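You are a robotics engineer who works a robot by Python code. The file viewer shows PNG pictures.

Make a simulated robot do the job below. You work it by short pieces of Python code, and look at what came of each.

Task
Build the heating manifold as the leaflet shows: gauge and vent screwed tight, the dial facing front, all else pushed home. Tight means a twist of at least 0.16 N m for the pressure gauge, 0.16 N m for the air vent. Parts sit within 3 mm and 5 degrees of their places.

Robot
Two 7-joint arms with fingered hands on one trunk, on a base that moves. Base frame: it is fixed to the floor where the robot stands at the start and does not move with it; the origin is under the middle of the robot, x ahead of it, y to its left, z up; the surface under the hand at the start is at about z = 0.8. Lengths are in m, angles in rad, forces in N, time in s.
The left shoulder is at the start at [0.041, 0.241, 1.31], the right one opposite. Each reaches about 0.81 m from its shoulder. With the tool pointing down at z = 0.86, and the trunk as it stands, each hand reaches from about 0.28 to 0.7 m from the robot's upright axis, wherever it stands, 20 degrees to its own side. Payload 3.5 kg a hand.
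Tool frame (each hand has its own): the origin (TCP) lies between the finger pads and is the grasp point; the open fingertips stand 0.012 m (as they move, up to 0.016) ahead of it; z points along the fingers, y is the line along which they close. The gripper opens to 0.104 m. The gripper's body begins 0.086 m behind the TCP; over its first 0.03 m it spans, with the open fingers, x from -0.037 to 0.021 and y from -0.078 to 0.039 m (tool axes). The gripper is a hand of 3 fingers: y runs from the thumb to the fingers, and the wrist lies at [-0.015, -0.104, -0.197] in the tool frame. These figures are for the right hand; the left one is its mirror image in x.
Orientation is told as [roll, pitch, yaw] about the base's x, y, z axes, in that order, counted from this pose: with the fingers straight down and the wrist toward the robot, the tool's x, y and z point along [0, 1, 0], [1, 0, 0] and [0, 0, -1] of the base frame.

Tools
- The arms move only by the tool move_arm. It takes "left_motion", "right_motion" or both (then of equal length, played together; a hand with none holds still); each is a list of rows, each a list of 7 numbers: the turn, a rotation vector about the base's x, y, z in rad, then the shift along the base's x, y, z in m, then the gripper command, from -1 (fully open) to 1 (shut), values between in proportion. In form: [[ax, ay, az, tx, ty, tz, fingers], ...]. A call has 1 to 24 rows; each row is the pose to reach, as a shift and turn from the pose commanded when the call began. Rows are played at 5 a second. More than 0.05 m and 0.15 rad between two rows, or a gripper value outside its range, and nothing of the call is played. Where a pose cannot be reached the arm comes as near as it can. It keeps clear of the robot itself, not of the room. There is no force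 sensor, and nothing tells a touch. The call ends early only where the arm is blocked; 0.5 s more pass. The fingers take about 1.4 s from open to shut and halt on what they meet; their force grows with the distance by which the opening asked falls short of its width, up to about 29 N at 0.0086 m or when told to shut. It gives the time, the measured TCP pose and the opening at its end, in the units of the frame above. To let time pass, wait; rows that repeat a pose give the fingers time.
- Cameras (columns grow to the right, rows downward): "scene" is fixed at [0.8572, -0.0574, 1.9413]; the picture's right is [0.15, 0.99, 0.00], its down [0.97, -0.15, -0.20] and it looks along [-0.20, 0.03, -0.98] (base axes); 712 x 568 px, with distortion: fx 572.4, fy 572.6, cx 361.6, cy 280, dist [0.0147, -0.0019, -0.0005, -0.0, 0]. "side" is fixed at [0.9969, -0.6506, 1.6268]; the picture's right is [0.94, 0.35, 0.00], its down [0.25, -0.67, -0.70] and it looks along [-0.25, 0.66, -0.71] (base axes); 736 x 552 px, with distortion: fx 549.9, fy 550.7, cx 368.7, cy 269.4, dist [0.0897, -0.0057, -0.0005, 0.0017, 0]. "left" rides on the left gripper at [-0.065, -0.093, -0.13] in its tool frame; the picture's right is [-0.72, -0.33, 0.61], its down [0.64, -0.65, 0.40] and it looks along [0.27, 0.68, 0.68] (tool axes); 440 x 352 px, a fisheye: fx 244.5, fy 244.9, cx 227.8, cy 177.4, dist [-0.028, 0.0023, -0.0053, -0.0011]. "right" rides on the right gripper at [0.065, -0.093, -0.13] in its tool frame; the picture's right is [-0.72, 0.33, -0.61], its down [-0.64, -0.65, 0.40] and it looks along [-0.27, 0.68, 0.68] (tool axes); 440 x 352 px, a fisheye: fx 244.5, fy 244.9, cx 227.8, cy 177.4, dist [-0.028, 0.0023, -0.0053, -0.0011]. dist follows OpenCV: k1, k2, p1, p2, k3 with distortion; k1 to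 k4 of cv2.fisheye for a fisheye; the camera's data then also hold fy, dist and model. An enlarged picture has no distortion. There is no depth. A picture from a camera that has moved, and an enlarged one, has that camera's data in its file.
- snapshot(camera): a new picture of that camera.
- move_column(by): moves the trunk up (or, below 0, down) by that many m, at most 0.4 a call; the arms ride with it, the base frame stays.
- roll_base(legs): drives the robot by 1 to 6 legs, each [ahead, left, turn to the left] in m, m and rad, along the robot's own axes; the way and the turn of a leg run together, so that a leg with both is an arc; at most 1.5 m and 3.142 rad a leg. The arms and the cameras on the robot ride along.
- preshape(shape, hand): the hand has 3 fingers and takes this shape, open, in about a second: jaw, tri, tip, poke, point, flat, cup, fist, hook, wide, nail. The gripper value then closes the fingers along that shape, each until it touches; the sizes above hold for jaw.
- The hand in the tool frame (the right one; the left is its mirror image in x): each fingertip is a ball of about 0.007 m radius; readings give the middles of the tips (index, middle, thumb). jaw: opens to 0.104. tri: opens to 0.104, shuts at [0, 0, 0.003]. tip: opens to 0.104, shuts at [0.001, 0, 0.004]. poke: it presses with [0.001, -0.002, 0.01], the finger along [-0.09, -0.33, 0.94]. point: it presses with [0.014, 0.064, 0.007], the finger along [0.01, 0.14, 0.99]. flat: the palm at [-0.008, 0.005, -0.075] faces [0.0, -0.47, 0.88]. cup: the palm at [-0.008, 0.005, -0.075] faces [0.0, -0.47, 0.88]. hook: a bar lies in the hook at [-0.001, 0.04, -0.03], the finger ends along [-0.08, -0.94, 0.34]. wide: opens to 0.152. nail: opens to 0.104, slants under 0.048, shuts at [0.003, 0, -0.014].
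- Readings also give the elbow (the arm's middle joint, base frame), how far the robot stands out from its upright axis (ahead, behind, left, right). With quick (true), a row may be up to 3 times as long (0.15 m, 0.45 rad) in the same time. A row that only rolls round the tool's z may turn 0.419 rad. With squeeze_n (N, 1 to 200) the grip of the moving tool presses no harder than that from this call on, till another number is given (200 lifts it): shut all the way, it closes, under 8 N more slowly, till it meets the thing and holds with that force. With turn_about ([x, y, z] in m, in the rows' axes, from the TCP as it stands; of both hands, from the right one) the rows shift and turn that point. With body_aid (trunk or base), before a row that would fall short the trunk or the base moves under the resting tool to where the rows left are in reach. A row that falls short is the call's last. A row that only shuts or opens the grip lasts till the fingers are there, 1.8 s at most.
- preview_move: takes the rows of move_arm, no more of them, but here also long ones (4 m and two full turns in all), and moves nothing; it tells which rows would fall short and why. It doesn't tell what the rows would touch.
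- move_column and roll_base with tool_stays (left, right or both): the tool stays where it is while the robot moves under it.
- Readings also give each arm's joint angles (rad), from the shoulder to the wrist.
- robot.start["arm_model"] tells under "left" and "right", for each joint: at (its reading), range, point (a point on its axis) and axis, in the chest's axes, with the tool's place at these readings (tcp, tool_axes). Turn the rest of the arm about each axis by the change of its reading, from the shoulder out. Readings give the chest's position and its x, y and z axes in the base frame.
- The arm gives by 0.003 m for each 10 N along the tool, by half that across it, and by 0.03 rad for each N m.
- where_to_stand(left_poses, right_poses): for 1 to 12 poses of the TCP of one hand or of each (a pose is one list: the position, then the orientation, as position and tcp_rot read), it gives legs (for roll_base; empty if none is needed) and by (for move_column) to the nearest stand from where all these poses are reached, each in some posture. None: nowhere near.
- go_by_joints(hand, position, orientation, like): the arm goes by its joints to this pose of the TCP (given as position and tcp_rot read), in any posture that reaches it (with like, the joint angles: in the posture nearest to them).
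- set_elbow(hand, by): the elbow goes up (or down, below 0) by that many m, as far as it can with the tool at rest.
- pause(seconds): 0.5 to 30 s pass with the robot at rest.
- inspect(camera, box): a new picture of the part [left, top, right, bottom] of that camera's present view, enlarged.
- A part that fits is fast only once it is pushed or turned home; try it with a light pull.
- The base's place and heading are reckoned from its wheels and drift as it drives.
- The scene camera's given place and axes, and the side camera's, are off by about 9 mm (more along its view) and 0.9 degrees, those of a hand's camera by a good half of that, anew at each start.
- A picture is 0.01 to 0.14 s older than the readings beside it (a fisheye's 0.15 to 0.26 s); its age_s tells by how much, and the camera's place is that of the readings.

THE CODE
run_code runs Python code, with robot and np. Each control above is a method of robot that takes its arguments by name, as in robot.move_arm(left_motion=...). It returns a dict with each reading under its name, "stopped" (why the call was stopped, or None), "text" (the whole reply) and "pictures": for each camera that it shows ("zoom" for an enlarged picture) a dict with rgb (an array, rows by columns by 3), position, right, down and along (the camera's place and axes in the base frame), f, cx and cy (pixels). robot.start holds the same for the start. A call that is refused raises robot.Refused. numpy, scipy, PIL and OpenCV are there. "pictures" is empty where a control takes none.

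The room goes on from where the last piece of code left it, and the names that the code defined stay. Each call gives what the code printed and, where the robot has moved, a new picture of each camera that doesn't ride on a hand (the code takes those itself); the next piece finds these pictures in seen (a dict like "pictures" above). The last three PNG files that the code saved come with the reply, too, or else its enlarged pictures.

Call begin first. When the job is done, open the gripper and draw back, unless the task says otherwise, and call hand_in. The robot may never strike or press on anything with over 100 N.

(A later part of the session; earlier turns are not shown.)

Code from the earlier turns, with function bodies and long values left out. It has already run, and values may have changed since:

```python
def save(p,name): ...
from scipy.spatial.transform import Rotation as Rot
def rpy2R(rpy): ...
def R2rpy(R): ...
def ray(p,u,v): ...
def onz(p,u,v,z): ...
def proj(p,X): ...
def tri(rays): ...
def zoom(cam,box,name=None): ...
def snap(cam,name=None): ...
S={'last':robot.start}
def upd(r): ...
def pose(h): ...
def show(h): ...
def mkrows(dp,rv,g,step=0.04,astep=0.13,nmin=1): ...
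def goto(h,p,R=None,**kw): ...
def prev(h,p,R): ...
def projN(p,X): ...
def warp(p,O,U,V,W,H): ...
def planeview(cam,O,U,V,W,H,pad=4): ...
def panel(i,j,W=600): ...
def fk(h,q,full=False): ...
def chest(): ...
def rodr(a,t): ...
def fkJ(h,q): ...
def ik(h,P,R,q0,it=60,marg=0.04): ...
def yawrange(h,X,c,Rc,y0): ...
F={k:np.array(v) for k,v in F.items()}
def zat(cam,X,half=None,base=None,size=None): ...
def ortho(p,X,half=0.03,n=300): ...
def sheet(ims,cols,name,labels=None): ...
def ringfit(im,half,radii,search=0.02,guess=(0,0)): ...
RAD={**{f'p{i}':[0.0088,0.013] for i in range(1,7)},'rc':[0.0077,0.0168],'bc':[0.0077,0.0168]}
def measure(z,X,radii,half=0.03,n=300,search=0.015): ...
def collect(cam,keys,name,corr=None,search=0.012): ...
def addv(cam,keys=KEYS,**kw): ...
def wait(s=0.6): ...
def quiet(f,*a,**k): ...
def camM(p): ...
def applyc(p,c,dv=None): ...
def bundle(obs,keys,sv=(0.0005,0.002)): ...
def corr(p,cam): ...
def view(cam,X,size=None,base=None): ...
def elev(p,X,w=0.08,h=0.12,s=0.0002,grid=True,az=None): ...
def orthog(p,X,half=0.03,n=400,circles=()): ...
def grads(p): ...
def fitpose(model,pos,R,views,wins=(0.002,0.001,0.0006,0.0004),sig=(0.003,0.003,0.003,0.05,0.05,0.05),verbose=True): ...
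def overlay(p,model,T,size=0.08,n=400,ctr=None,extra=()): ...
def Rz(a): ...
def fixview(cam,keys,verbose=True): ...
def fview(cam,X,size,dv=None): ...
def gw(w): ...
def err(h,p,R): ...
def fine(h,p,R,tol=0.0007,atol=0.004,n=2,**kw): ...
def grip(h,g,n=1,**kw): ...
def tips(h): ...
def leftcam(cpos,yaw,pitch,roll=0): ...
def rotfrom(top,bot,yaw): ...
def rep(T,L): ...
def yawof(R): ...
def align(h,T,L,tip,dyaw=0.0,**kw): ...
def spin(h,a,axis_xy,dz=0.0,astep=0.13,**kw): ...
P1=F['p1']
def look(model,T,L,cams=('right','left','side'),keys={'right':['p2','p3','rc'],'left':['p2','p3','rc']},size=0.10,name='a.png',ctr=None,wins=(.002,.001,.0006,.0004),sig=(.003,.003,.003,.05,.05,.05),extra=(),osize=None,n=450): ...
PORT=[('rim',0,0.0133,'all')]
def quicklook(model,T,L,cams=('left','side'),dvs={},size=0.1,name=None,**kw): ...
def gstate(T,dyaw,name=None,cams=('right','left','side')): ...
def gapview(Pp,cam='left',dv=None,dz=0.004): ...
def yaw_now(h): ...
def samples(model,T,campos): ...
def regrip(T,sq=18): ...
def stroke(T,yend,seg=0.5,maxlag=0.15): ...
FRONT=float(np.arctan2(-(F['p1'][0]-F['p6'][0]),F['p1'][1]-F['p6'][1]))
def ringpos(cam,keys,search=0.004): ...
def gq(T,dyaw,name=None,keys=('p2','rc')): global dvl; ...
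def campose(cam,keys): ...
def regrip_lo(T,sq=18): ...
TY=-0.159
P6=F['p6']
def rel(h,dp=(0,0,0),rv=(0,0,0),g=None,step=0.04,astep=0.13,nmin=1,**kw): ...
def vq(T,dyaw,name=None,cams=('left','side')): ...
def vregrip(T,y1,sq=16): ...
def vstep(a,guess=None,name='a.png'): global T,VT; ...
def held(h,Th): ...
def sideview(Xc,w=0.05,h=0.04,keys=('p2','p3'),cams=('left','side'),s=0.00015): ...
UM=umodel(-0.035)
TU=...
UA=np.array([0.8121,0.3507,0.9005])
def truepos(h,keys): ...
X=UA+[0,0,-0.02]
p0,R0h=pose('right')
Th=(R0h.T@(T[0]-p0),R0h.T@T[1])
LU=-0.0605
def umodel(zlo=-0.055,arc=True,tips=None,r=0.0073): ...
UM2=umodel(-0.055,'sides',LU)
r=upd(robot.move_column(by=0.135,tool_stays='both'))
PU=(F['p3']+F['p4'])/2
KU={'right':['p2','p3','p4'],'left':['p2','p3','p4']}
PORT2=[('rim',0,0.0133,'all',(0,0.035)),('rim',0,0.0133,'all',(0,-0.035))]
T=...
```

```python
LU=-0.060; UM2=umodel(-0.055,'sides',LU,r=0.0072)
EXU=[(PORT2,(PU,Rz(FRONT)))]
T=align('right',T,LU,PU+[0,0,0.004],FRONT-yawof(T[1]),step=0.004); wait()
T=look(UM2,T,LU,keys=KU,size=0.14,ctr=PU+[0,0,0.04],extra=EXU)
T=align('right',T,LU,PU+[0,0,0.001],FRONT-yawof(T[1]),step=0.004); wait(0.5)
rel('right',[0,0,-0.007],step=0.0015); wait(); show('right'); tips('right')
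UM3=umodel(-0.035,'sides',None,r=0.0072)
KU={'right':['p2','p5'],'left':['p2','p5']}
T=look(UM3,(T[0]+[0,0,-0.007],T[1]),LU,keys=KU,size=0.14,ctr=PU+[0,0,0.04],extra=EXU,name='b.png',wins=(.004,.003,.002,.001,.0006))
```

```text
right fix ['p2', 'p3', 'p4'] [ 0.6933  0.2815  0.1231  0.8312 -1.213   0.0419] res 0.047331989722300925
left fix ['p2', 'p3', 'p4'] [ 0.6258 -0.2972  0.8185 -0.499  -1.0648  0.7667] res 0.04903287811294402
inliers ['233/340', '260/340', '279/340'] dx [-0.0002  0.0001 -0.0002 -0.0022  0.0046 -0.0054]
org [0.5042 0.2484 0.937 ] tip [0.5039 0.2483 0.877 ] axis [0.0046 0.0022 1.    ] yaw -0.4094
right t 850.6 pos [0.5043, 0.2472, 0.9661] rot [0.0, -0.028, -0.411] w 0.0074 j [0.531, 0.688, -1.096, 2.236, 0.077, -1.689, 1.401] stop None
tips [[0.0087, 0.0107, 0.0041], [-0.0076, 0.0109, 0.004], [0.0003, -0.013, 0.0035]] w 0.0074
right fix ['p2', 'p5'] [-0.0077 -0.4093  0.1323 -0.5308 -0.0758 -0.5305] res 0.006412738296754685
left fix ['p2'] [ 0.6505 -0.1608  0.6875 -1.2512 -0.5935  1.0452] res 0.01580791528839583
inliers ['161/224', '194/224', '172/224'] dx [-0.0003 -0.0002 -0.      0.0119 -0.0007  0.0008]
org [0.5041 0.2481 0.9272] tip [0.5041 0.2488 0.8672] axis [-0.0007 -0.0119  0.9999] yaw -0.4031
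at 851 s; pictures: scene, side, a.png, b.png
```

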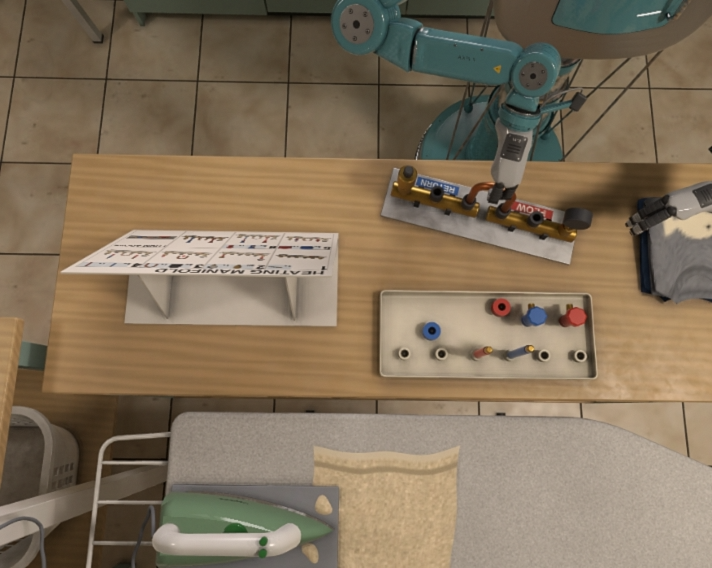

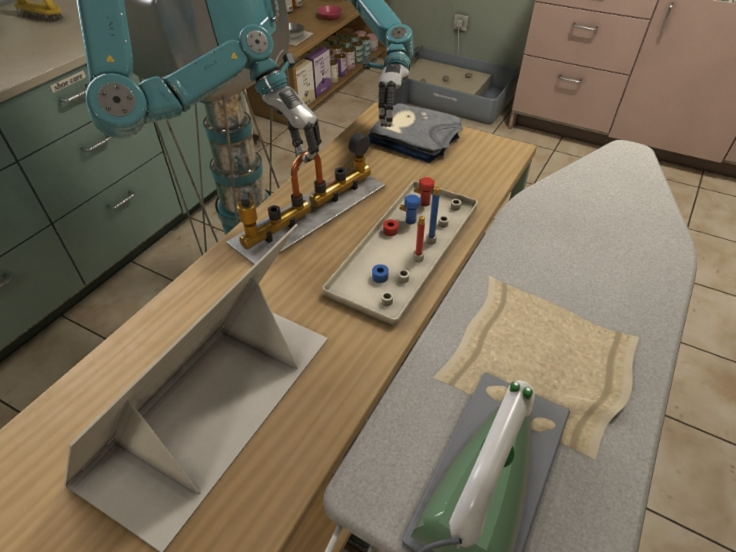

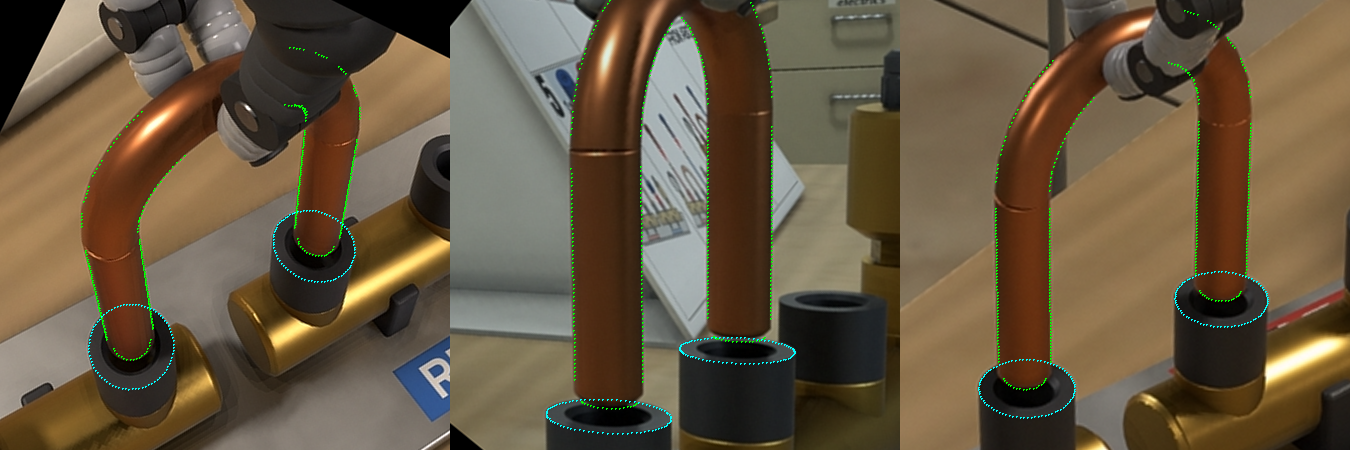

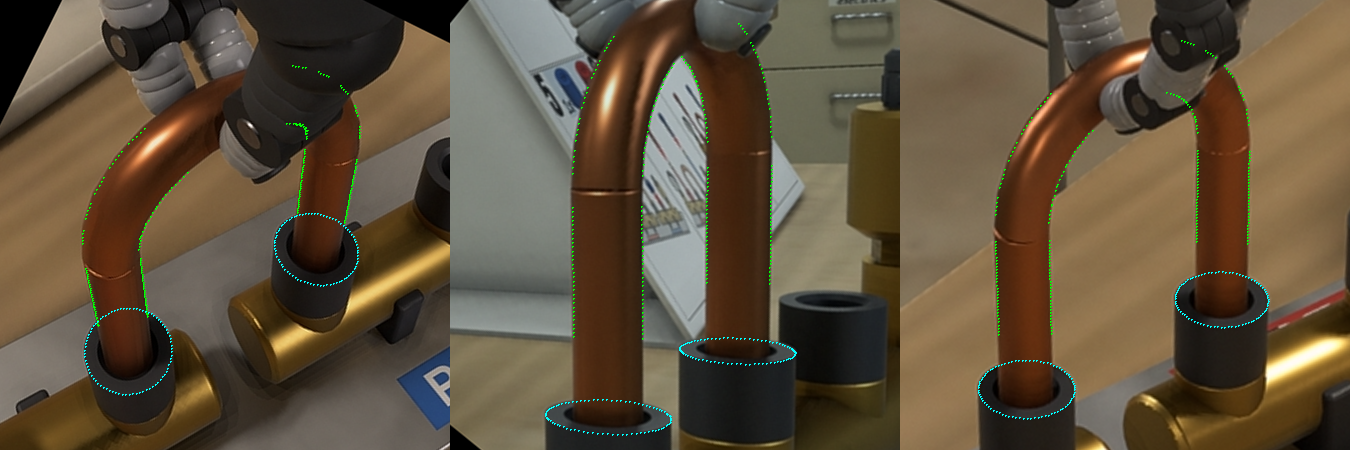

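```python
def pushloop(model,T,L,top,keys,cams=('left','side'),size=0.12,step=0.003,maxlag=0.006,maxn=8,lag=0.0,ctrz=0.03,name='a.png',sig=(.001,.001,.004,.02,.02,.03)):
    ctr=np.array(top)+[0,0,ctrz]
    for i in range(maxn):
        z0=T[0][2]; rel('right',[0,0,-step],step=0.0015); wait(0.5)
        vs=[fview(c,ctr,size,quiet(fixview,c,keys[c]) if c in keys else None) for c in cams]
        T=fitpose(model,T[0]+[0,0,-step/2],T[1],vs,wins=(.003,.002,.001,.0006),sig=sig,verbose=False)
        lag+=step-(z0-T[0][2]); tip=T[0]+T[1]@np.array([0,0,L])
        print('depth %.4f lag %.4f'%(top[2]-tip[2],lag),'org',T[0],'axis',T[1][:,2],'yaw %.3f'%yawof(T[1]),'tcp',S['last']['right_position'],'w',S['last']['right_grip_width'])
        if lag>maxlag: break
    sheet([overlay(p,model,T,size=size*0.9,n=450,ctr=ctr) for p in vs],len(vs),name)
    return T,lag
grip('right',1.0,1,squeeze_n=18)
T,lag=pushloop(UM3,T,LU,PU,KU,ctrz=0.04,maxlag=0.0055); tips('right')
```

```text
depth 0.0087 lag 0.0003 org [0.5043 0.2477 0.9245] axis [ 0.003  -0.0103  0.9999] yaw -0.412 tcp [0.5058, 0.248, 0.9625] w 0.0079
depth 0.0114 lag 0.0006 org [0.5045 0.2476 0.9218] axis [ 0.0055 -0.0112  0.9999] yaw -0.411 tcp [0.5046, 0.2475, 0.9603] w 0.0079
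depth 0.0142 lag 0.0008 org [0.504  0.2477 0.919 ] axis [-0.0019 -0.0111  0.9999] yaw -0.411 tcp [0.5052, 0.2484, 0.9578] w 0.0077
depth 0.0183 lag -0.0003 org [0.504  0.2476 0.9149] axis [ 0.0015 -0.0153  0.9999] yaw -0.403 tcp [0.5052, 0.247, 0.9528] w 0.0071
depth 0.0205 lag 0.0005 org [0.5041 0.2475 0.9127] axis [ 0.0018 -0.019   0.9998] yaw -0.404 tcp [0.5044, 0.2484, 0.9511] w 0.0071
depth 0.0224 lag 0.0016 org [0.5039 0.2481 0.9108] axis [ 0.0002 -0.003   1.    ] yaw -0.404 tcp [0.5049, 0.2488, 0.9489] w 0.0073
depth 0.0223 lag 0.0047 org [0.5043 0.2483 0.9109] axis [0.0011 0.0013 1.    ] yaw -0.403 tcp [0.5065, 0.2493, 0.9486] w 0.0073
depth 0.0224 lag 0.0076 org [0.5041 0.2488 0.9108] axis [ 0.0027 -0.0037  1.    ] yaw -0.405 tcp [0.5066, 0.2493, 0.9483] w 0.0073
tips [[0.0084, 0.0094, 0.0038], [-0.0089, 0.011, 0.004], [0.0003, -0.013, 0.0035]] w 0.0073
at 860 s; pictures: scene, side, a.png
```

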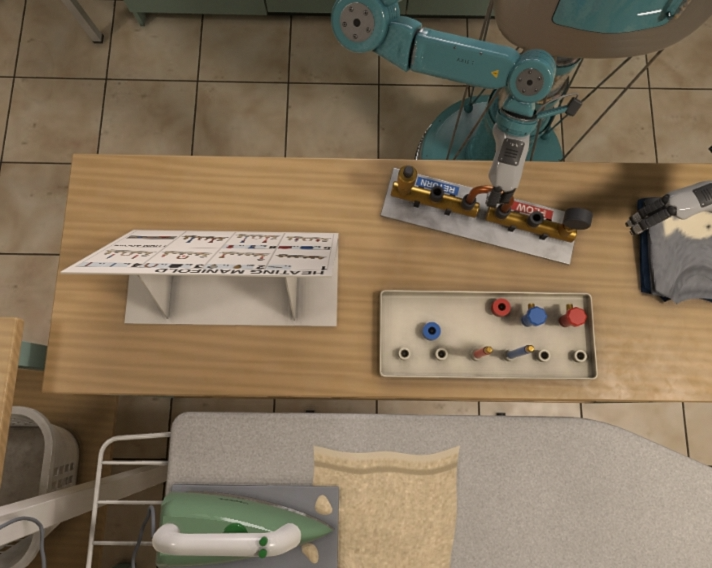

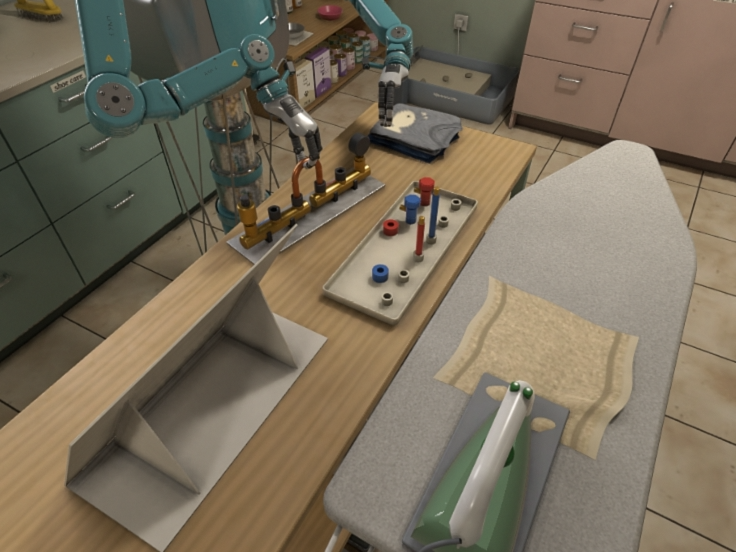

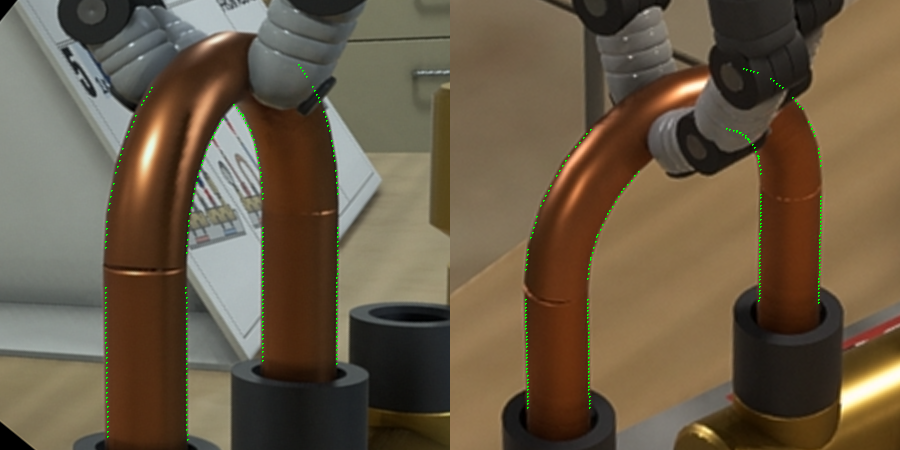

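```python
def pulltest(model,T,L,top,keys,lag,cams=('left','side'),size=0.12,ctrz=0.03,sq=3,pull=0.005,name='a.png',sig=(.001,.001,.004,.02,.02,.03)):
    ctr=np.array(top)+[0,0,ctrz]
    def m(T):
        vs=[fview(c,ctr,size,quiet(fixview,c,keys[c]) if c in keys else None) for c in cams]
        T=fitpose(model,T[0],T[1],vs,wins=(.003,.002,.001,.0006),sig=sig,verbose=False); tip=T[0]+T[1]@np.array([0,0,L])
        print('depth %.4f'%(top[2]-tip[2]),'org',T[0],'axis',T[1][:,2],'yaw %.3f'%yawof(T[1]),'tcp',S['last']['right_position'],'w',S['last']['right_grip_width'])
        sheet([overlay(p,model,T,size=size*0.9,n=450,ctr=ctr) for p in vs],len(vs),name); return T
    rel('right',[0,0,lag-0.0005],step=0.002); grip('right',1.0,2,squeeze_n=sq); wait(0.5); T=m(T)
    rel('right',[0,0,pull],step=0.001); wait(0.5); T=m(T)
    return T
T=pulltest(UM3,T,LU,PU,KU,lag,ctrz=0.04,pull=0.004); tips('right')
```

```text
depth 0.0222 org [0.5042 0.2484 0.911 ] axis [ 0.0028 -0.0052  1.    ] yaw -0.404 tcp [0.5056, 0.2479, 0.9496] w 0.0092
depth 0.0222 org [0.5042 0.2484 0.911 ] axis [ 0.0023 -0.006   1.    ] yaw -0.404 tcp [0.5042, 0.2476, 0.9526] w 0.0084
tips [[0.0081, 0.0128, 0.0055], [-0.0099, 0.011, 0.0042], [-0.0012, -0.0134, 0.0024]] w 0.0084
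at 864 s; pictures: scene, side, a.png
```

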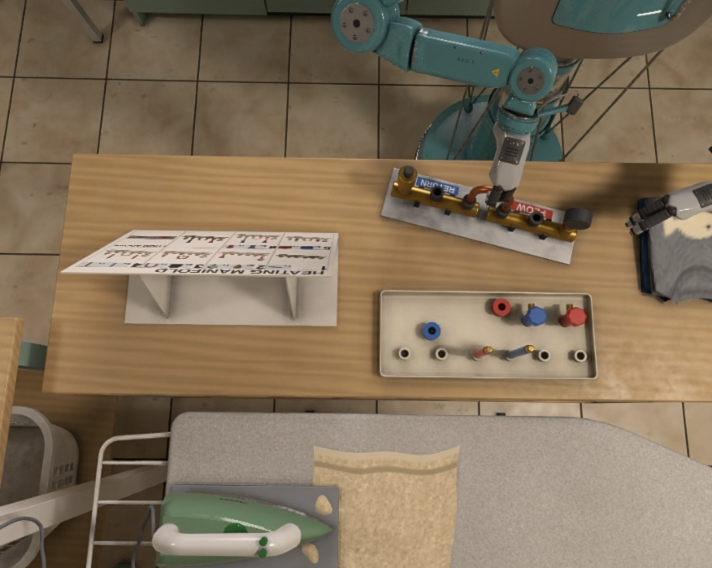

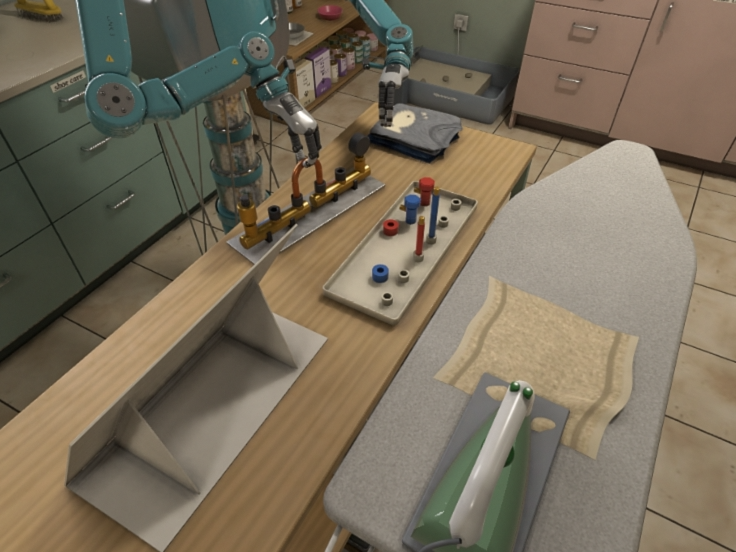

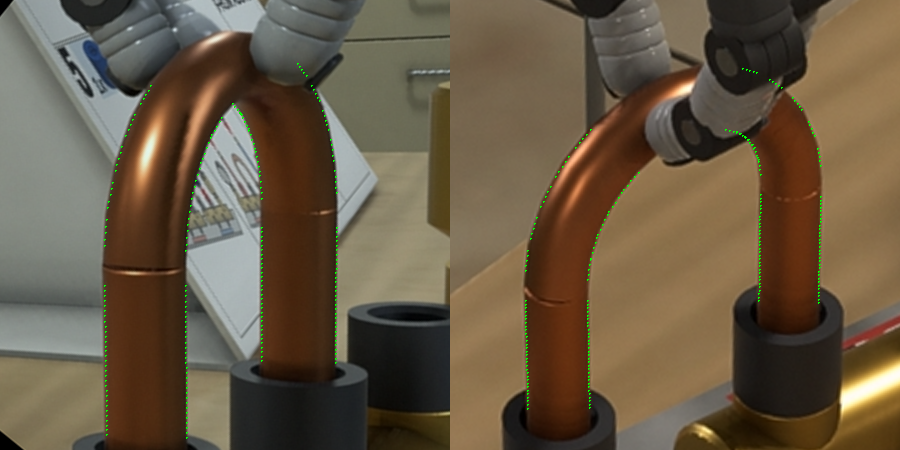

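```python
TUfin=T
grip('right',gw(0.035),squeeze_n=12); rel('right',[0,0,0.05],step=0.015)
POSTS={'gauge':(P1[0],P1[1],0.94,0.028),'vent':(P6[0],P6[1],0.942,0.018),'U':(PU[0],PU[1],0.954,0.04),'leaf':(0.645,-0.07,1.06,0.01)}
def armpts(h):
    c,Rc=chest(); P,R,J,pts=fkJ(h,S['last'][h+'_joint angles']); W=pts@Rc.T+c; p,Rt=pose(h); sx=1 if h=='right' else -1
    return W[1],W[3],W[5],p+Rt@np.array([-0.01*sx,-0.05,-0.12]),p+Rt@np.array([0.065*sx,-0.093,-0.13])
def clear(h='right',pr=False):
    s,e,w,palm,cam=armpts(h); best=(9,None)
    for nm,a,b,r in [('upper',s,e,0.062),('fore',e,w,0.056),('hand',w,palm,0.05),('cam',cam,cam,0.022)]:
        X=a+np.linspace(0,1,30)[:,None]*(b-a)
        for k,(x,y,z,rr) in POSTS.items():
            d=np.hypot(np.maximum(np.hypot(X[:,0]-x,X[:,1]-y)-rr,0),np.maximum(X[:,2]-z,0)).min()-r
            if d<best[0]: best=(d,nm+'-'+k)
    if pr: print('clearance %.3f %s'%best,'elbow',e,'wrist',w)
    return best[0]
def sgoto(h,p,R=None,seg=0.05,minc=0.018,**kw):
    p0,Rc=pose(h)
    if R is None: R=Rc
    R=np.array(R); R=rpy2R(R) if R.shape==(3,) else R
    rv=Rot.from_matrix(R@Rc.T).as_rotvec(); dp=np.array(p)-p0
    n=int(max(1,np.ceil(np.linalg.norm(dp)/seg),np.ceil(np.linalg.norm(rv)/0.3))); cl=[]
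    for i in range(n):
        rel(h,dp/n,rv/n,**{**dict(step=0.02),**kw}); c=clear(h); cl.append(c)
        if c<minc: clear(h,True); raise RuntimeError('clearance low')
    print('min clearance %.3f'%min(cl))
sgoto('right',[0.66,0.22,1.01],[0,0,TY])
r=upd(robot.move_column(by=-0.09,tool_stays='both')); print(r['stopped'],r['chest position']); clear('right',True)
sgoto('right',[0.70,0.20,1.0],[0,0,TY]); wait(); show('right')
def pipemodel(Lp,lo=None,tip=True,hi=-0.018,top=True):
    m=[('cyl',(-Lp+0.004) if lo is None else lo,hi,0.0072)]
    if top: m+=[('cyl',-0.012,-0.003,0.0056),('rim',0,0.004,'all')]
    if tip: m.append(('rim',-Lp,0.006,'near'))
    return m
KP={'right':['rc','p2','bc']}
TR=look(pipemodel(0.116,-0.09,False),(F['rp'],np.eye(3)),-0.116,cams=('right','side','scene'),keys=KP,size=0.14,wins=(.003,.002,.001,.0006),name='a.png')
TB=look(pipemodel(0.146,-0.12,False),(F['bp'],np.eye(3)),-0.146,cams=('right','side','scene'),keys=KP,size=0.17,wins=(.003,.002,.001,.0006),name='b.png')
```

```text
min clearance 0.120
None [0.1898, 0.4672, 1.2518]
clearance 0.125 upper-vent elbow [0.3647 0.0374 1.1122] wrist [0.5538 0.2213 1.2062]
min clearance 0.123
right t 874.0 pos [0.7003, 0.2023, 0.9992] rot [-0.001, 0.007, -0.158] w 0.0349 j [1.072, 0.572, -0.899, 1.689, 0.618, -1.475, 0.808] stop None
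right fix ['rc', 'bc'] [ 0.7995 -1.0842 -0.5226 -0.7819 -0.9583 -0.8843] res 0.0496368662596804
inliers ['170/186', '146/186', '102/186'] dx [ 0.0001  0.0014 -0.     -0.0037  0.0013 -0.0002]
org [0.7872 0.1883 0.9207] tip [0.787  0.1879 0.8047] axis [0.0013 0.0037 1.    ] yaw -0.0002
right fix ['rc', 'bc'] [ 0.7973 -1.0875 -0.5272 -0.7987 -0.9544 -0.822 ] res 0.04950607554149978
inliers ['198/244', '205/244', '222/244'] dx [-0.0001  0.0013 -0.0001 -0.0019 -0.0005  0.0001]
org [0.797  0.2525 0.9507] tip [0.7971 0.2522 0.8047] axis [-0.0005  0.0019  1.    ] yaw 0.0001
at 874 s; pictures: scene, side, a.png, b.png
```

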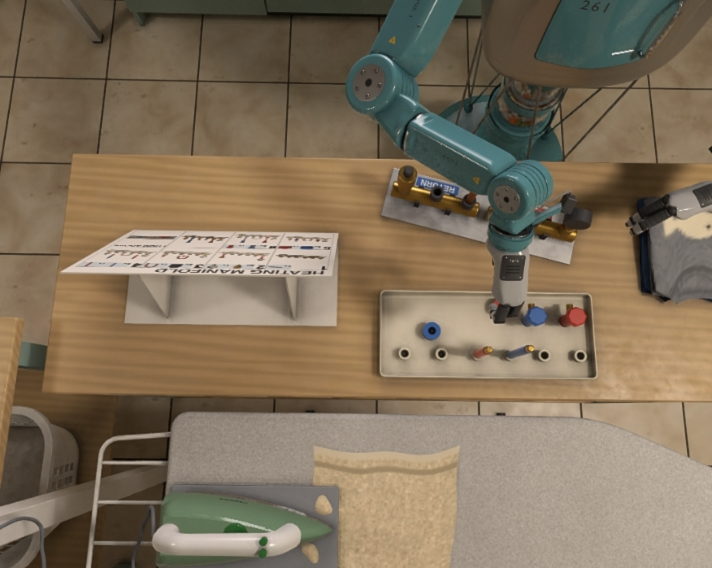

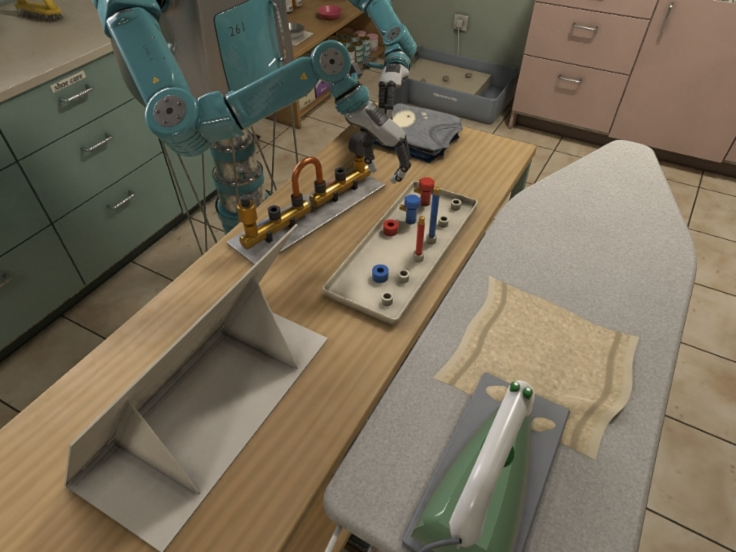

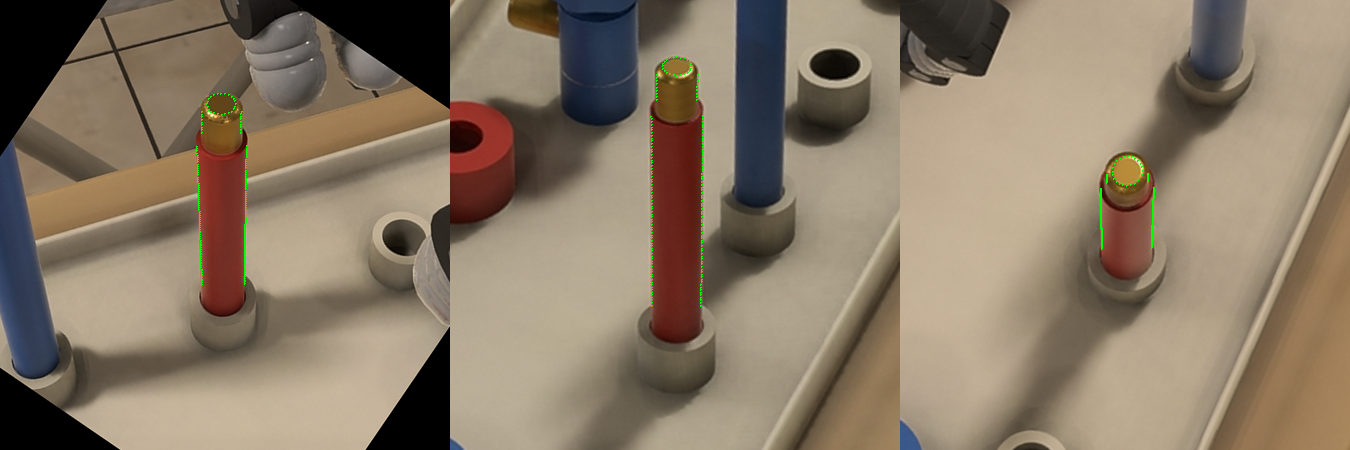

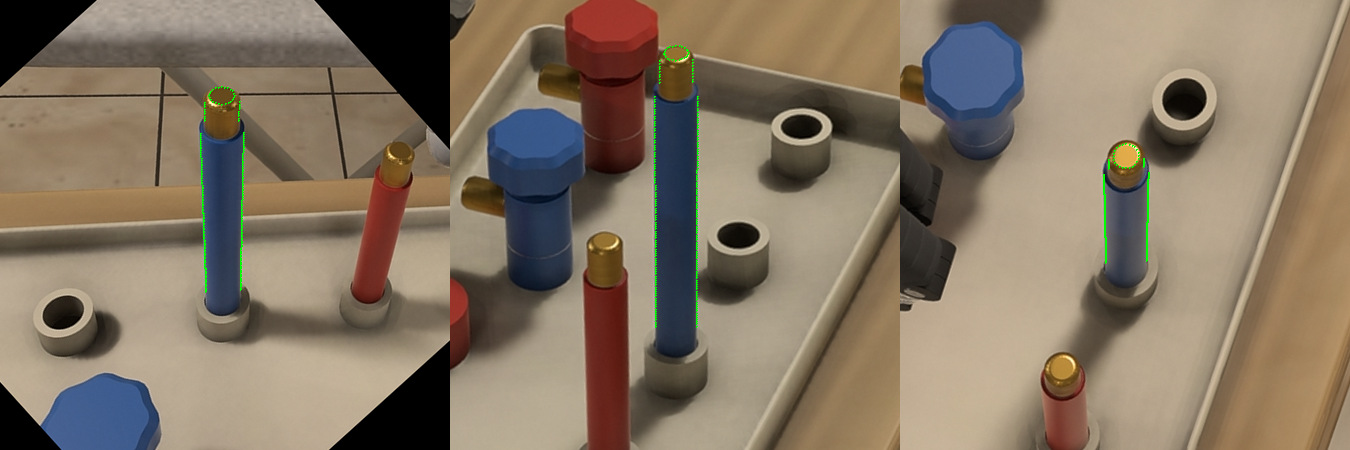

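```python
def pickpipe(TP,Lp):
    X=TP[0]; g=np.r_[X[:2],X[2]-0.024]
    print(prev('right',g,[0,0,TY]).split('\n')[0])
    sgoto('right',[*X[:2],max(X[2]+0.035,0.985)],[0,0,TY],g=gw(0.036)); wait(0.5)
    goto('right',[*X[:2],X[2]+0.02],[0,0,TY],step=0.02); wait(0.5)
    goto('right',g,[0,0,TY],step=0.012); wait(); show('right'); clear('right',True)
    v=fview('right',g,0.08); 
    Tq=fitpose(pipemodel(Lp,-0.06,False),X,np.eye(3),[v],wins=(.003,.002,.001,.0006),sig=(.003,.003,.0003,.001,.001,.001),verbose=False)
    p,_=pose('right'); d=Tq[0]-p; d[2]=0; print('pipe - tcp',d)
    if np.linalg.norm(d)>0.0008: rel('right',d); wait(0.5)
    grip('right',gw(0.018)); tips('right'); grip('right',1.0,2,squeeze_n=4); tips('right'); grip('right',1.0,2,squeeze_n=12); tips('right')
    rel('right',[0,0,0.035],step=0.007); wait(); show('right'); tips('right')
    T=look(pipemodel(Lp,hi=-0.04),(X+[0,0,0.035],np.eye(3)),-Lp,cams=('right','side','scene'),keys={'right':['rc','bc']},size=Lp+0.03,wins=(.004,.003,.002,.001,.0006))
    p0,R0h=pose('right'); return T,(R0h.T@(T[0]-p0),R0h.T@T[1])
T,Th=pickpipe(TR,0.116)
```

```text
every row is in reach
min clearance 0.121
right t 879.7 pos [0.7874, 0.1877, 0.8972] rot [-0.001, -0.001, -0.158] w 0.0356 j [1.08, 0.321, -0.929, 1.023, 0.539, -1.051, 0.597] stop None
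clearance 0.099 upper-vent elbow [0.412  0.1146 1.1024] wrist [0.6816 0.1895 1.094 ]
pipe - tcp [-0.0014  0.0024  0.    ]
tips [[0.0079, 0.0143, 0.0028], [-0.0092, 0.014, 0.0036], [0.0, -0.0111, 0.0018]] w 0.0181
tips [[0.0093, 0.0018, 0.0041], [-0.0081, 0.0138, 0.0037], [0.0001, -0.0129, 0.0019]] w 0.0067
tips [[0.0084, -0.0014, 0.0033], [-0.0079, 0.0118, 0.0041], [0.0014, -0.0113, 0.002]] w 0.0041
right t 886.8 pos [0.7851, 0.1895, 0.9308] rot [-0.001, -0.001, -0.158] w 0.0029 j [1.127, 0.358, -0.942, 1.115, 0.576, -1.141, 0.623] stop None
tips [[0.0084, -0.0014, 0.0033], [-0.0089, 0.0121, 0.0048], [-0.0006, -0.0111, 0.0039]] w 0.0029
right fix ['rc', 'bc'] [-0.1565  0.0231  0.6934 -0.7017  0.0749 -0.5274] res 0.022111659990777455
inliers ['93/204', '150/204', '61/204'] dx [-0.0041 -0.0002  0.0014 -0.0048 -0.0323  0.    ]
org [0.7831 0.1882 0.9571] tip [0.7868 0.1876 0.8411] axis [-0.0323  0.0048  0.9995] yaw 0.0001
at 887 s; pictures: scene, side, a.png
```

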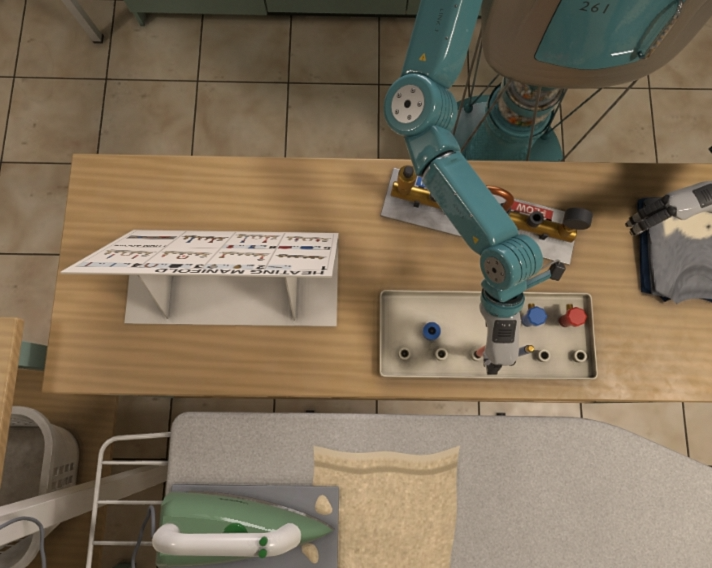

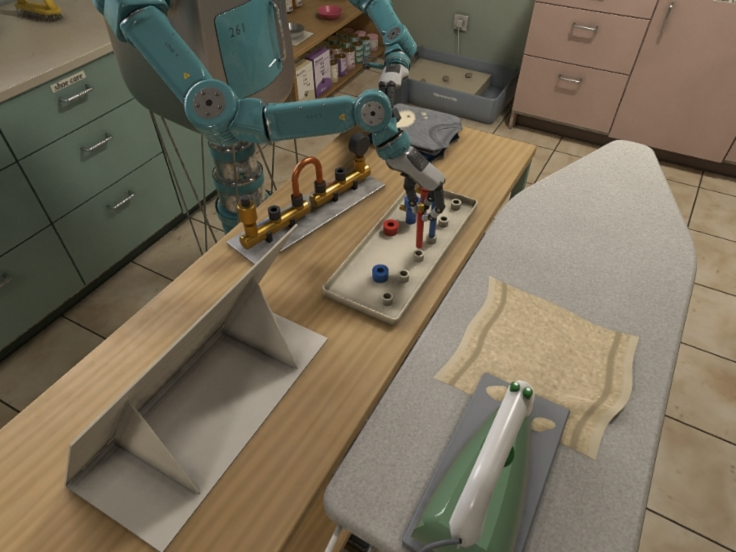

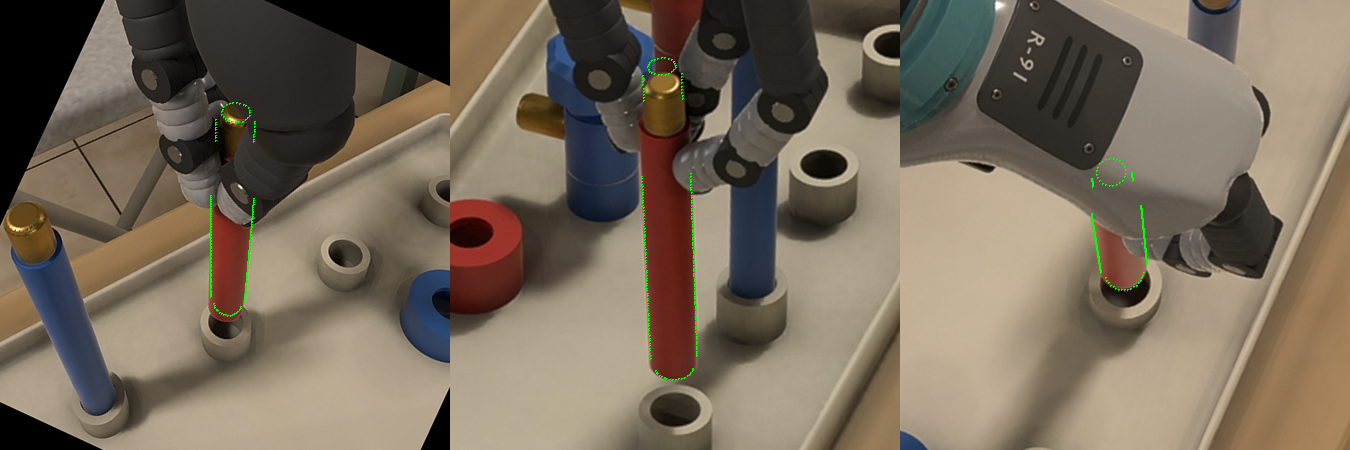

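```python
vs=S['vs']; X=np.array([0.786,0.188,0.895])
dvl=fixview('left',['rc','p2'])
vl=fview('left',X,0.15,dvl)
ims=[elev(v,X,w=0.05,h=0.16,s=0.0002) for v in vs[:2]+([vl] if vl is not None else [])]
sheet(ims,3,'a.png')
```

```text
left fix ['rc', 'p2'] [ 0.1823 -0.3715  0.5952 -1.2478 -0.0696 -0.2191] res 0.01560286163978207
at 887 s; pictures: a.png
```

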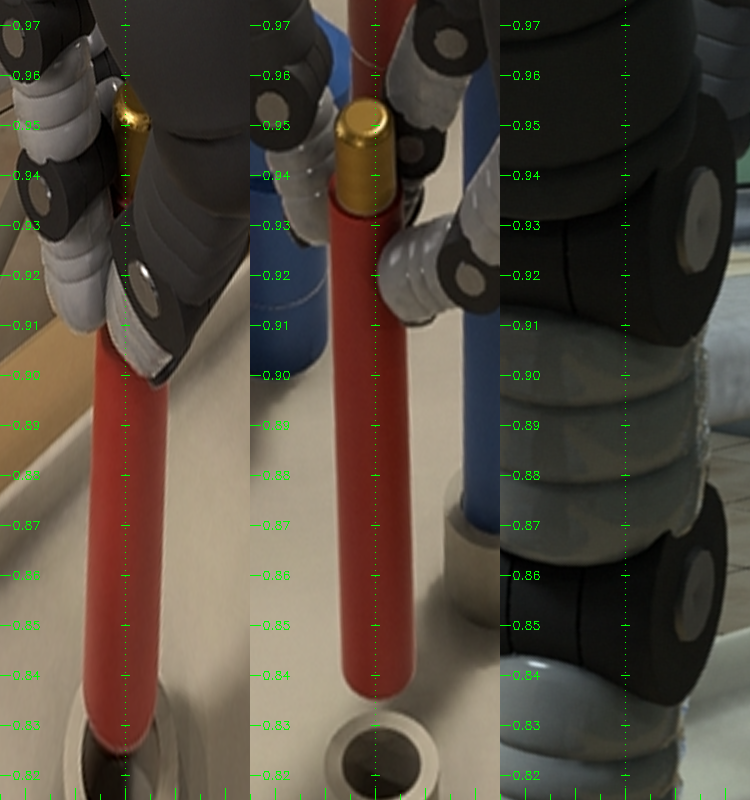

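```python
PM=pipemodel(0.116,hi=-0.04)
top=np.array([0.7838,0.184,0.9555]); bot=np.array([0.787,0.1885,0.8397])
T=look(PM,(top,rotfrom(top,bot,0)),-0.116,cams=('right','side','scene'),keys={'right':['rc','bc']},size=0.146,wins=(.002,.001,.0006))
F['s_r']=np.array([0.787,0.188,0.821]); RAD['s_r']=[0.0078,0.0115]
F['s_v']=np.array([0.7766,0.1189,0.821]); RAD['s_v']=[0.0078,0.0115]
F['s_g']=np.array([0.766,0.0477,0.821]); RAD['s_g']=[0.0078,0.0115]
for k in ['s_r','s_v','s_g']:
    rs_=[]
    for c in ['side','scene']:
        z=view(c,F[k]); Xm,im,o=measure(z,F[k],RAD[k],search=0.003); rs_.append(ray(z,*projN(z,Xm))); print(k,c,Xm,o['r'],round(o['q'],2))
    print(k,tri(rs_))
```

```text
right fix ['rc', 'bc'] [-0.1558  0.0243  0.6979 -0.7048  0.073  -0.5152] res 0.022279369684774446
inliers ['144/204', '168/204', '52/204'] dx [ 0.0014 -0.0005 -0.0005  0.0147  0.0205  0.0007]
org [0.7852 0.1835 0.955 ] tip [0.786  0.1897 0.8392] axis [-0.0071 -0.0535  0.9985] yaw -0.0001
s_r side [0.7869 0.1896 0.821 ] [0.0078 0.0115] 0.94
s_r scene [0.7871 0.1884 0.821 ] [0.0079 0.0116] 0.65
s_r (array([0.7872, 0.1881, 0.8224]), [1.4538242279632317e-05, 1.453824227963133e-05])
s_v side [0.7762 0.1203 0.821 ] [0.0078 0.0115] 0.97
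s_v scene [0.7765 0.1191 0.821 ] [0.0078 0.0115] 1.0
s_v (array([0.7766, 0.1189, 0.8225]), [8.769538779534152e-06, 8.769538779750576e-06])
s_g side [0.7653 0.049  0.821 ] [0.0078 0.0115] 0.94
s_g scene [0.7656 0.0479 0.821 ] [0.0078 0.0115] 1.0
s_g (array([0.7658, 0.0478, 0.8225]), [7.352514771204963e-06, 7.352514771264367e-06])
at 887 s; pictures: a.png
```

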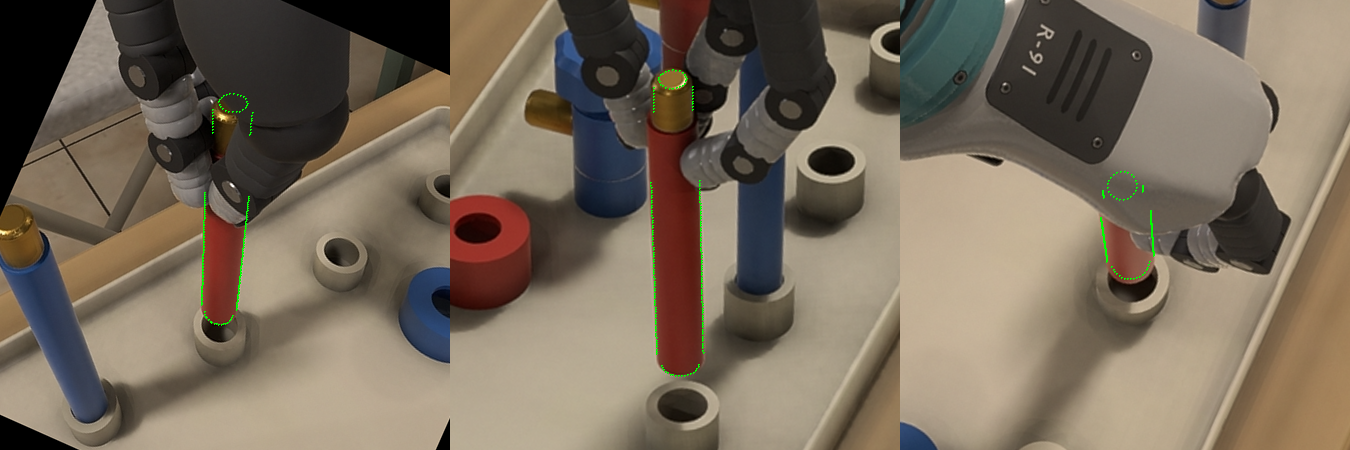

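```python
for k,v in {'s_r':(0.7872,0.1881,0.8224),'s_v':(0.7766,0.1189,0.8225),'s_g':(0.7658,0.0478,0.8225)}.items(): F[k]=np.array(v)
p0,R0h=pose('right'); Th=(R0h.T@(T[0]-p0),R0h.T@T[1]); P2=F['p2']; P5=F['p5']
rel('right',[0,0,0.05],step=0.012); tips('right')
sgoto('right',[0.68,0.20,0.985],[0,0,-0.2],step=0.015); tips('right')
sgoto('right',[0.62,0.305,0.985],[0,0,FRONT],step=0.015); tips('right')
r=upd(robot.move_column(by=0.06,tool_stays='both')); print(r['stopped'],r['chest position'])
Tn=held('right',Th); tipn=Tn[0]+Tn[1]@np.array([0,0,-0.116]); print(tipn)
T=align('right',Tn,-0.116,P2+[0,0,0.014],0,step=0.012); wait(); show('right'); tips('right')
K2={'right':['p2','rc'],'left':['p2','p5']}; EX2=[(PORT,(P2,np.eye(3)))]
T=look(PM,T,-0.116,keys=K2,size=0.15,wins=(.004,.003,.002,.001,.0006),extra=EX2,ctr=P2+[0,0,0.065])
```

```text
tips [[0.008, -0.0036, 0.0016], [-0.0087, 0.0116, 0.0051], [-0.0008, -0.0108, 0.0012]] w 0.0016
min clearance 0.116
tips [[0.0072, -0.0029, 0.0021], [-0.0093, 0.0123, 0.0049], [0.0015, -0.0113, 0.0029]] w 0.0004
min clearance 0.077
tips [[0.0082, -0.0037, 0.0021], [-0.0084, 0.0118, 0.0041], [0.0015, -0.0113, 0.0029]] w 0.0019
None [0.1778, 0.4684, 1.3102]
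[0.6218 0.3067 0.8929]
right t 898.7 pos [0.5423, 0.3446, 0.9786] rot [-0.055, -0.004, -0.411] w 0.0019 j [0.808, 0.318, -1.222, 2.051, 0.173, -1.972, 1.435] stop None
tips [[0.0082, -0.0037, 0.0021], [-0.0084, 0.0118, 0.0041], [0.0015, -0.0113, 0.0029]] w 0.0019
right fix ['p2', 'rc'] [-1.099   0.9666  0.2566 -0.2513 -0.745  -1.0374] res 0.055849749193926206
left fix ['p2'] [ 0.0474 -0.2546  0.6856 -1.3113 -0.2084  0.0133] res 0.010330113632670685
inliers ['125/204', '169/204', '125/204'] dx [-0.0017 -0.0029 -0.0006  0.035  -0.0111 -0.0012]
org [0.542  0.3374 1.0026] tip [0.5433 0.3415 0.8867] axis [-0.0112 -0.035   0.9993] yaw -0.2514
at 899 s; pictures: scene, side, a.png
```

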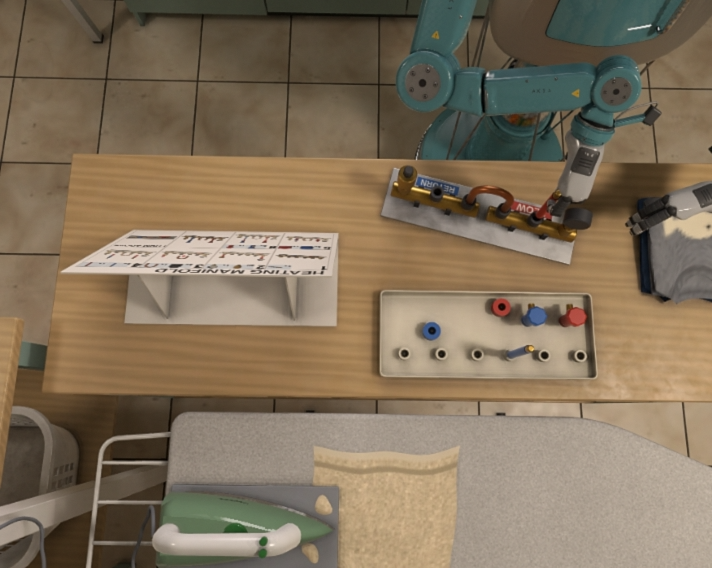

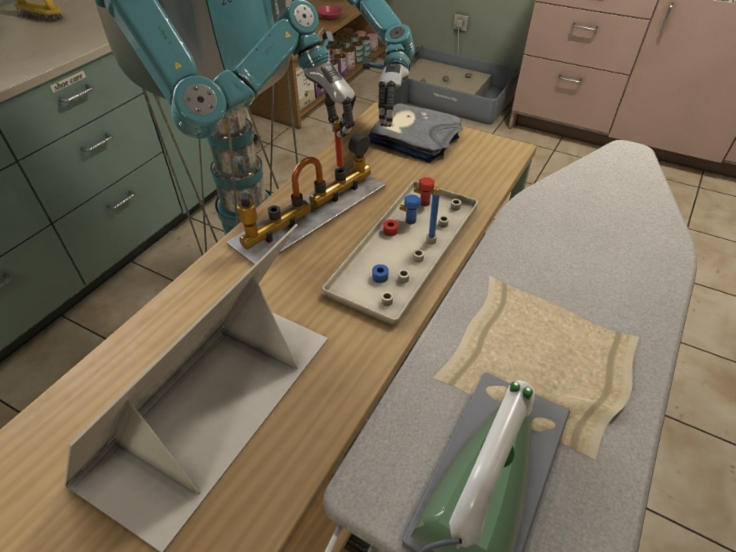

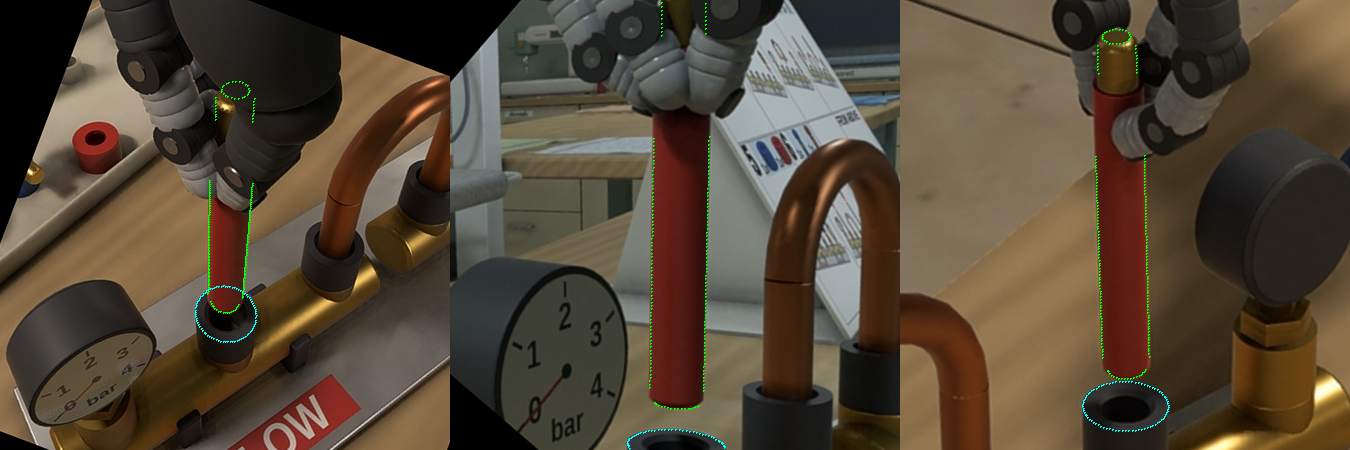

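```python
X=np.array([0.543,0.341,0.945]); dvl=fixview('left',['p2','rc']); dvr=fixview('right',['p2','rc'])
vs=[fview('right',X,0.15,dvr),fview('left',X,0.15,dvl),fview('side',X,0.15),fview('scene',X,0.15)]
sheet([elev(v,X,w=0.05,h=0.16,s=0.0002) for v in vs],4,'a.png')
for v in vs: d=X-v['position']; print(v['position'],'az',np.arctan2(d[1],d[0]),'el',np.arctan2(-d[2],np.hypot(d[0],d[1])))
```

```text
left fix ['p2', 'rc'] [ 0.1729 -0.3972  0.6171 -1.3447 -0.1165 -0.301 ] res 0.015513787274060716
right fix ['p2', 'rc'] [-1.1007  0.9555  0.2576 -0.2519 -0.7307 -1.0146] res 0.055127294494051106
[0.481  0.4503 1.1118] az -1.054734109400719 el 0.9251552671086009
[0.4987 0.6309 0.9842] az -1.4191700061784174 el 0.1330252543623157
[ 0.9914 -0.6481  1.6268] az 1.9964764587609998 el 0.5606033708228183
[ 0.8524 -0.0601  1.9375] az 2.2277063458349344 el 1.0988736977846922
at 899 s; pictures: a.png
```

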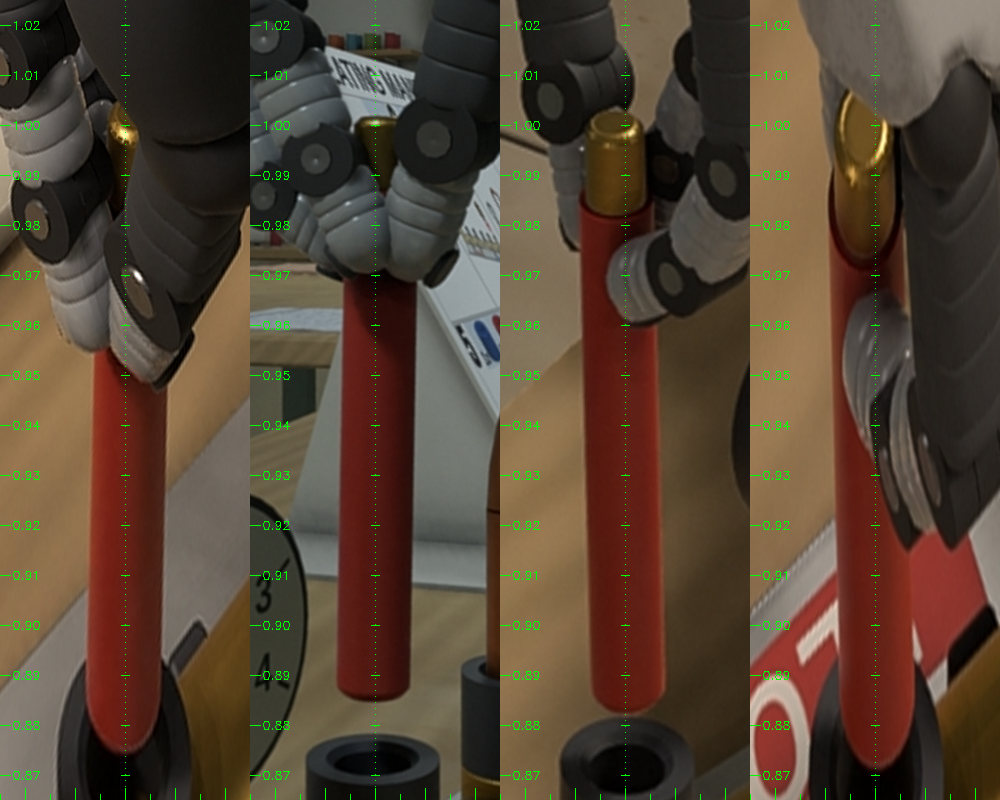

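```python
LR=0.115; PM=pipemodel(LR,hi=-0.04)
top=np.array([0.5419,0.339,1.0017]); bot=np.array([0.5433,0.3412,0.8868])
def lookp(model,T,L,P,keys,**kw):
    return look(model,T,-L,**{**dict(keys=keys,cams=('right','left','side','scene'),size=L+0.035,extra=[(PORT,(P,np.eye(3)))],ctr=np.r_[P[:2],T[0][2]-L/2-0.005],n=400),**kw})
T=lookp(PM,(top,rotfrom(top,bot,0)),LR,P2,K2,name=None)
T=align('right',T,-LR,P2+[0,0,0.004],0,step=0.004); wait()
T=lookp(PM,T,LR,P2,K2,wins=(.003,.002,.001,.0006)); tips('right')
```

```text
right fix ['p2', 'rc'] [-1.0947  0.9528  0.2542 -0.2476 -0.7254 -1.0149] res 0.054958317220996096
left fix ['p2'] [ 0.0506 -0.2532  0.6831 -1.3062 -0.2098  0.019 ] res 0.010255763399032398
inliers ['128/202', '168/202', '129/202', '103/202'] dx [-0.0003 -0.      0.     -0.0016 -0.0034 -0.0001]
org [0.5416 0.339  1.0017] tip [0.5434 0.341  0.8868] axis [-0.0156 -0.0175  0.9997] yaw -0.0002
right fix ['p2', 'rc'] [-0.1807 -0.0164  0.079  -0.3647 -0.1079 -0.5065] res 0.010781105226834835
left fix ['p2', 'p5'] [ 0.0096 -0.6529  0.7985 -0.2085 -0.8745  0.3272] res 0.04208579511178786
inliers ['120/202', '169/202', '112/202', '91/202'] dx [-0.0002  0.0001 -0.0004 -0.0016 -0.0017 -0.0002]
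org [0.5434 0.3404 0.9918] tip [0.5436 0.3402 0.8768] axis [-0.0017  0.0016  1.    ] yaw -0.0003
tips [[0.0082, -0.0037, 0.0021], [-0.0084, 0.0118, 0.0041], [0.0015, -0.0113, 0.0029]] w 0.0019
at 900 s; pictures: scene, side, a.png
```

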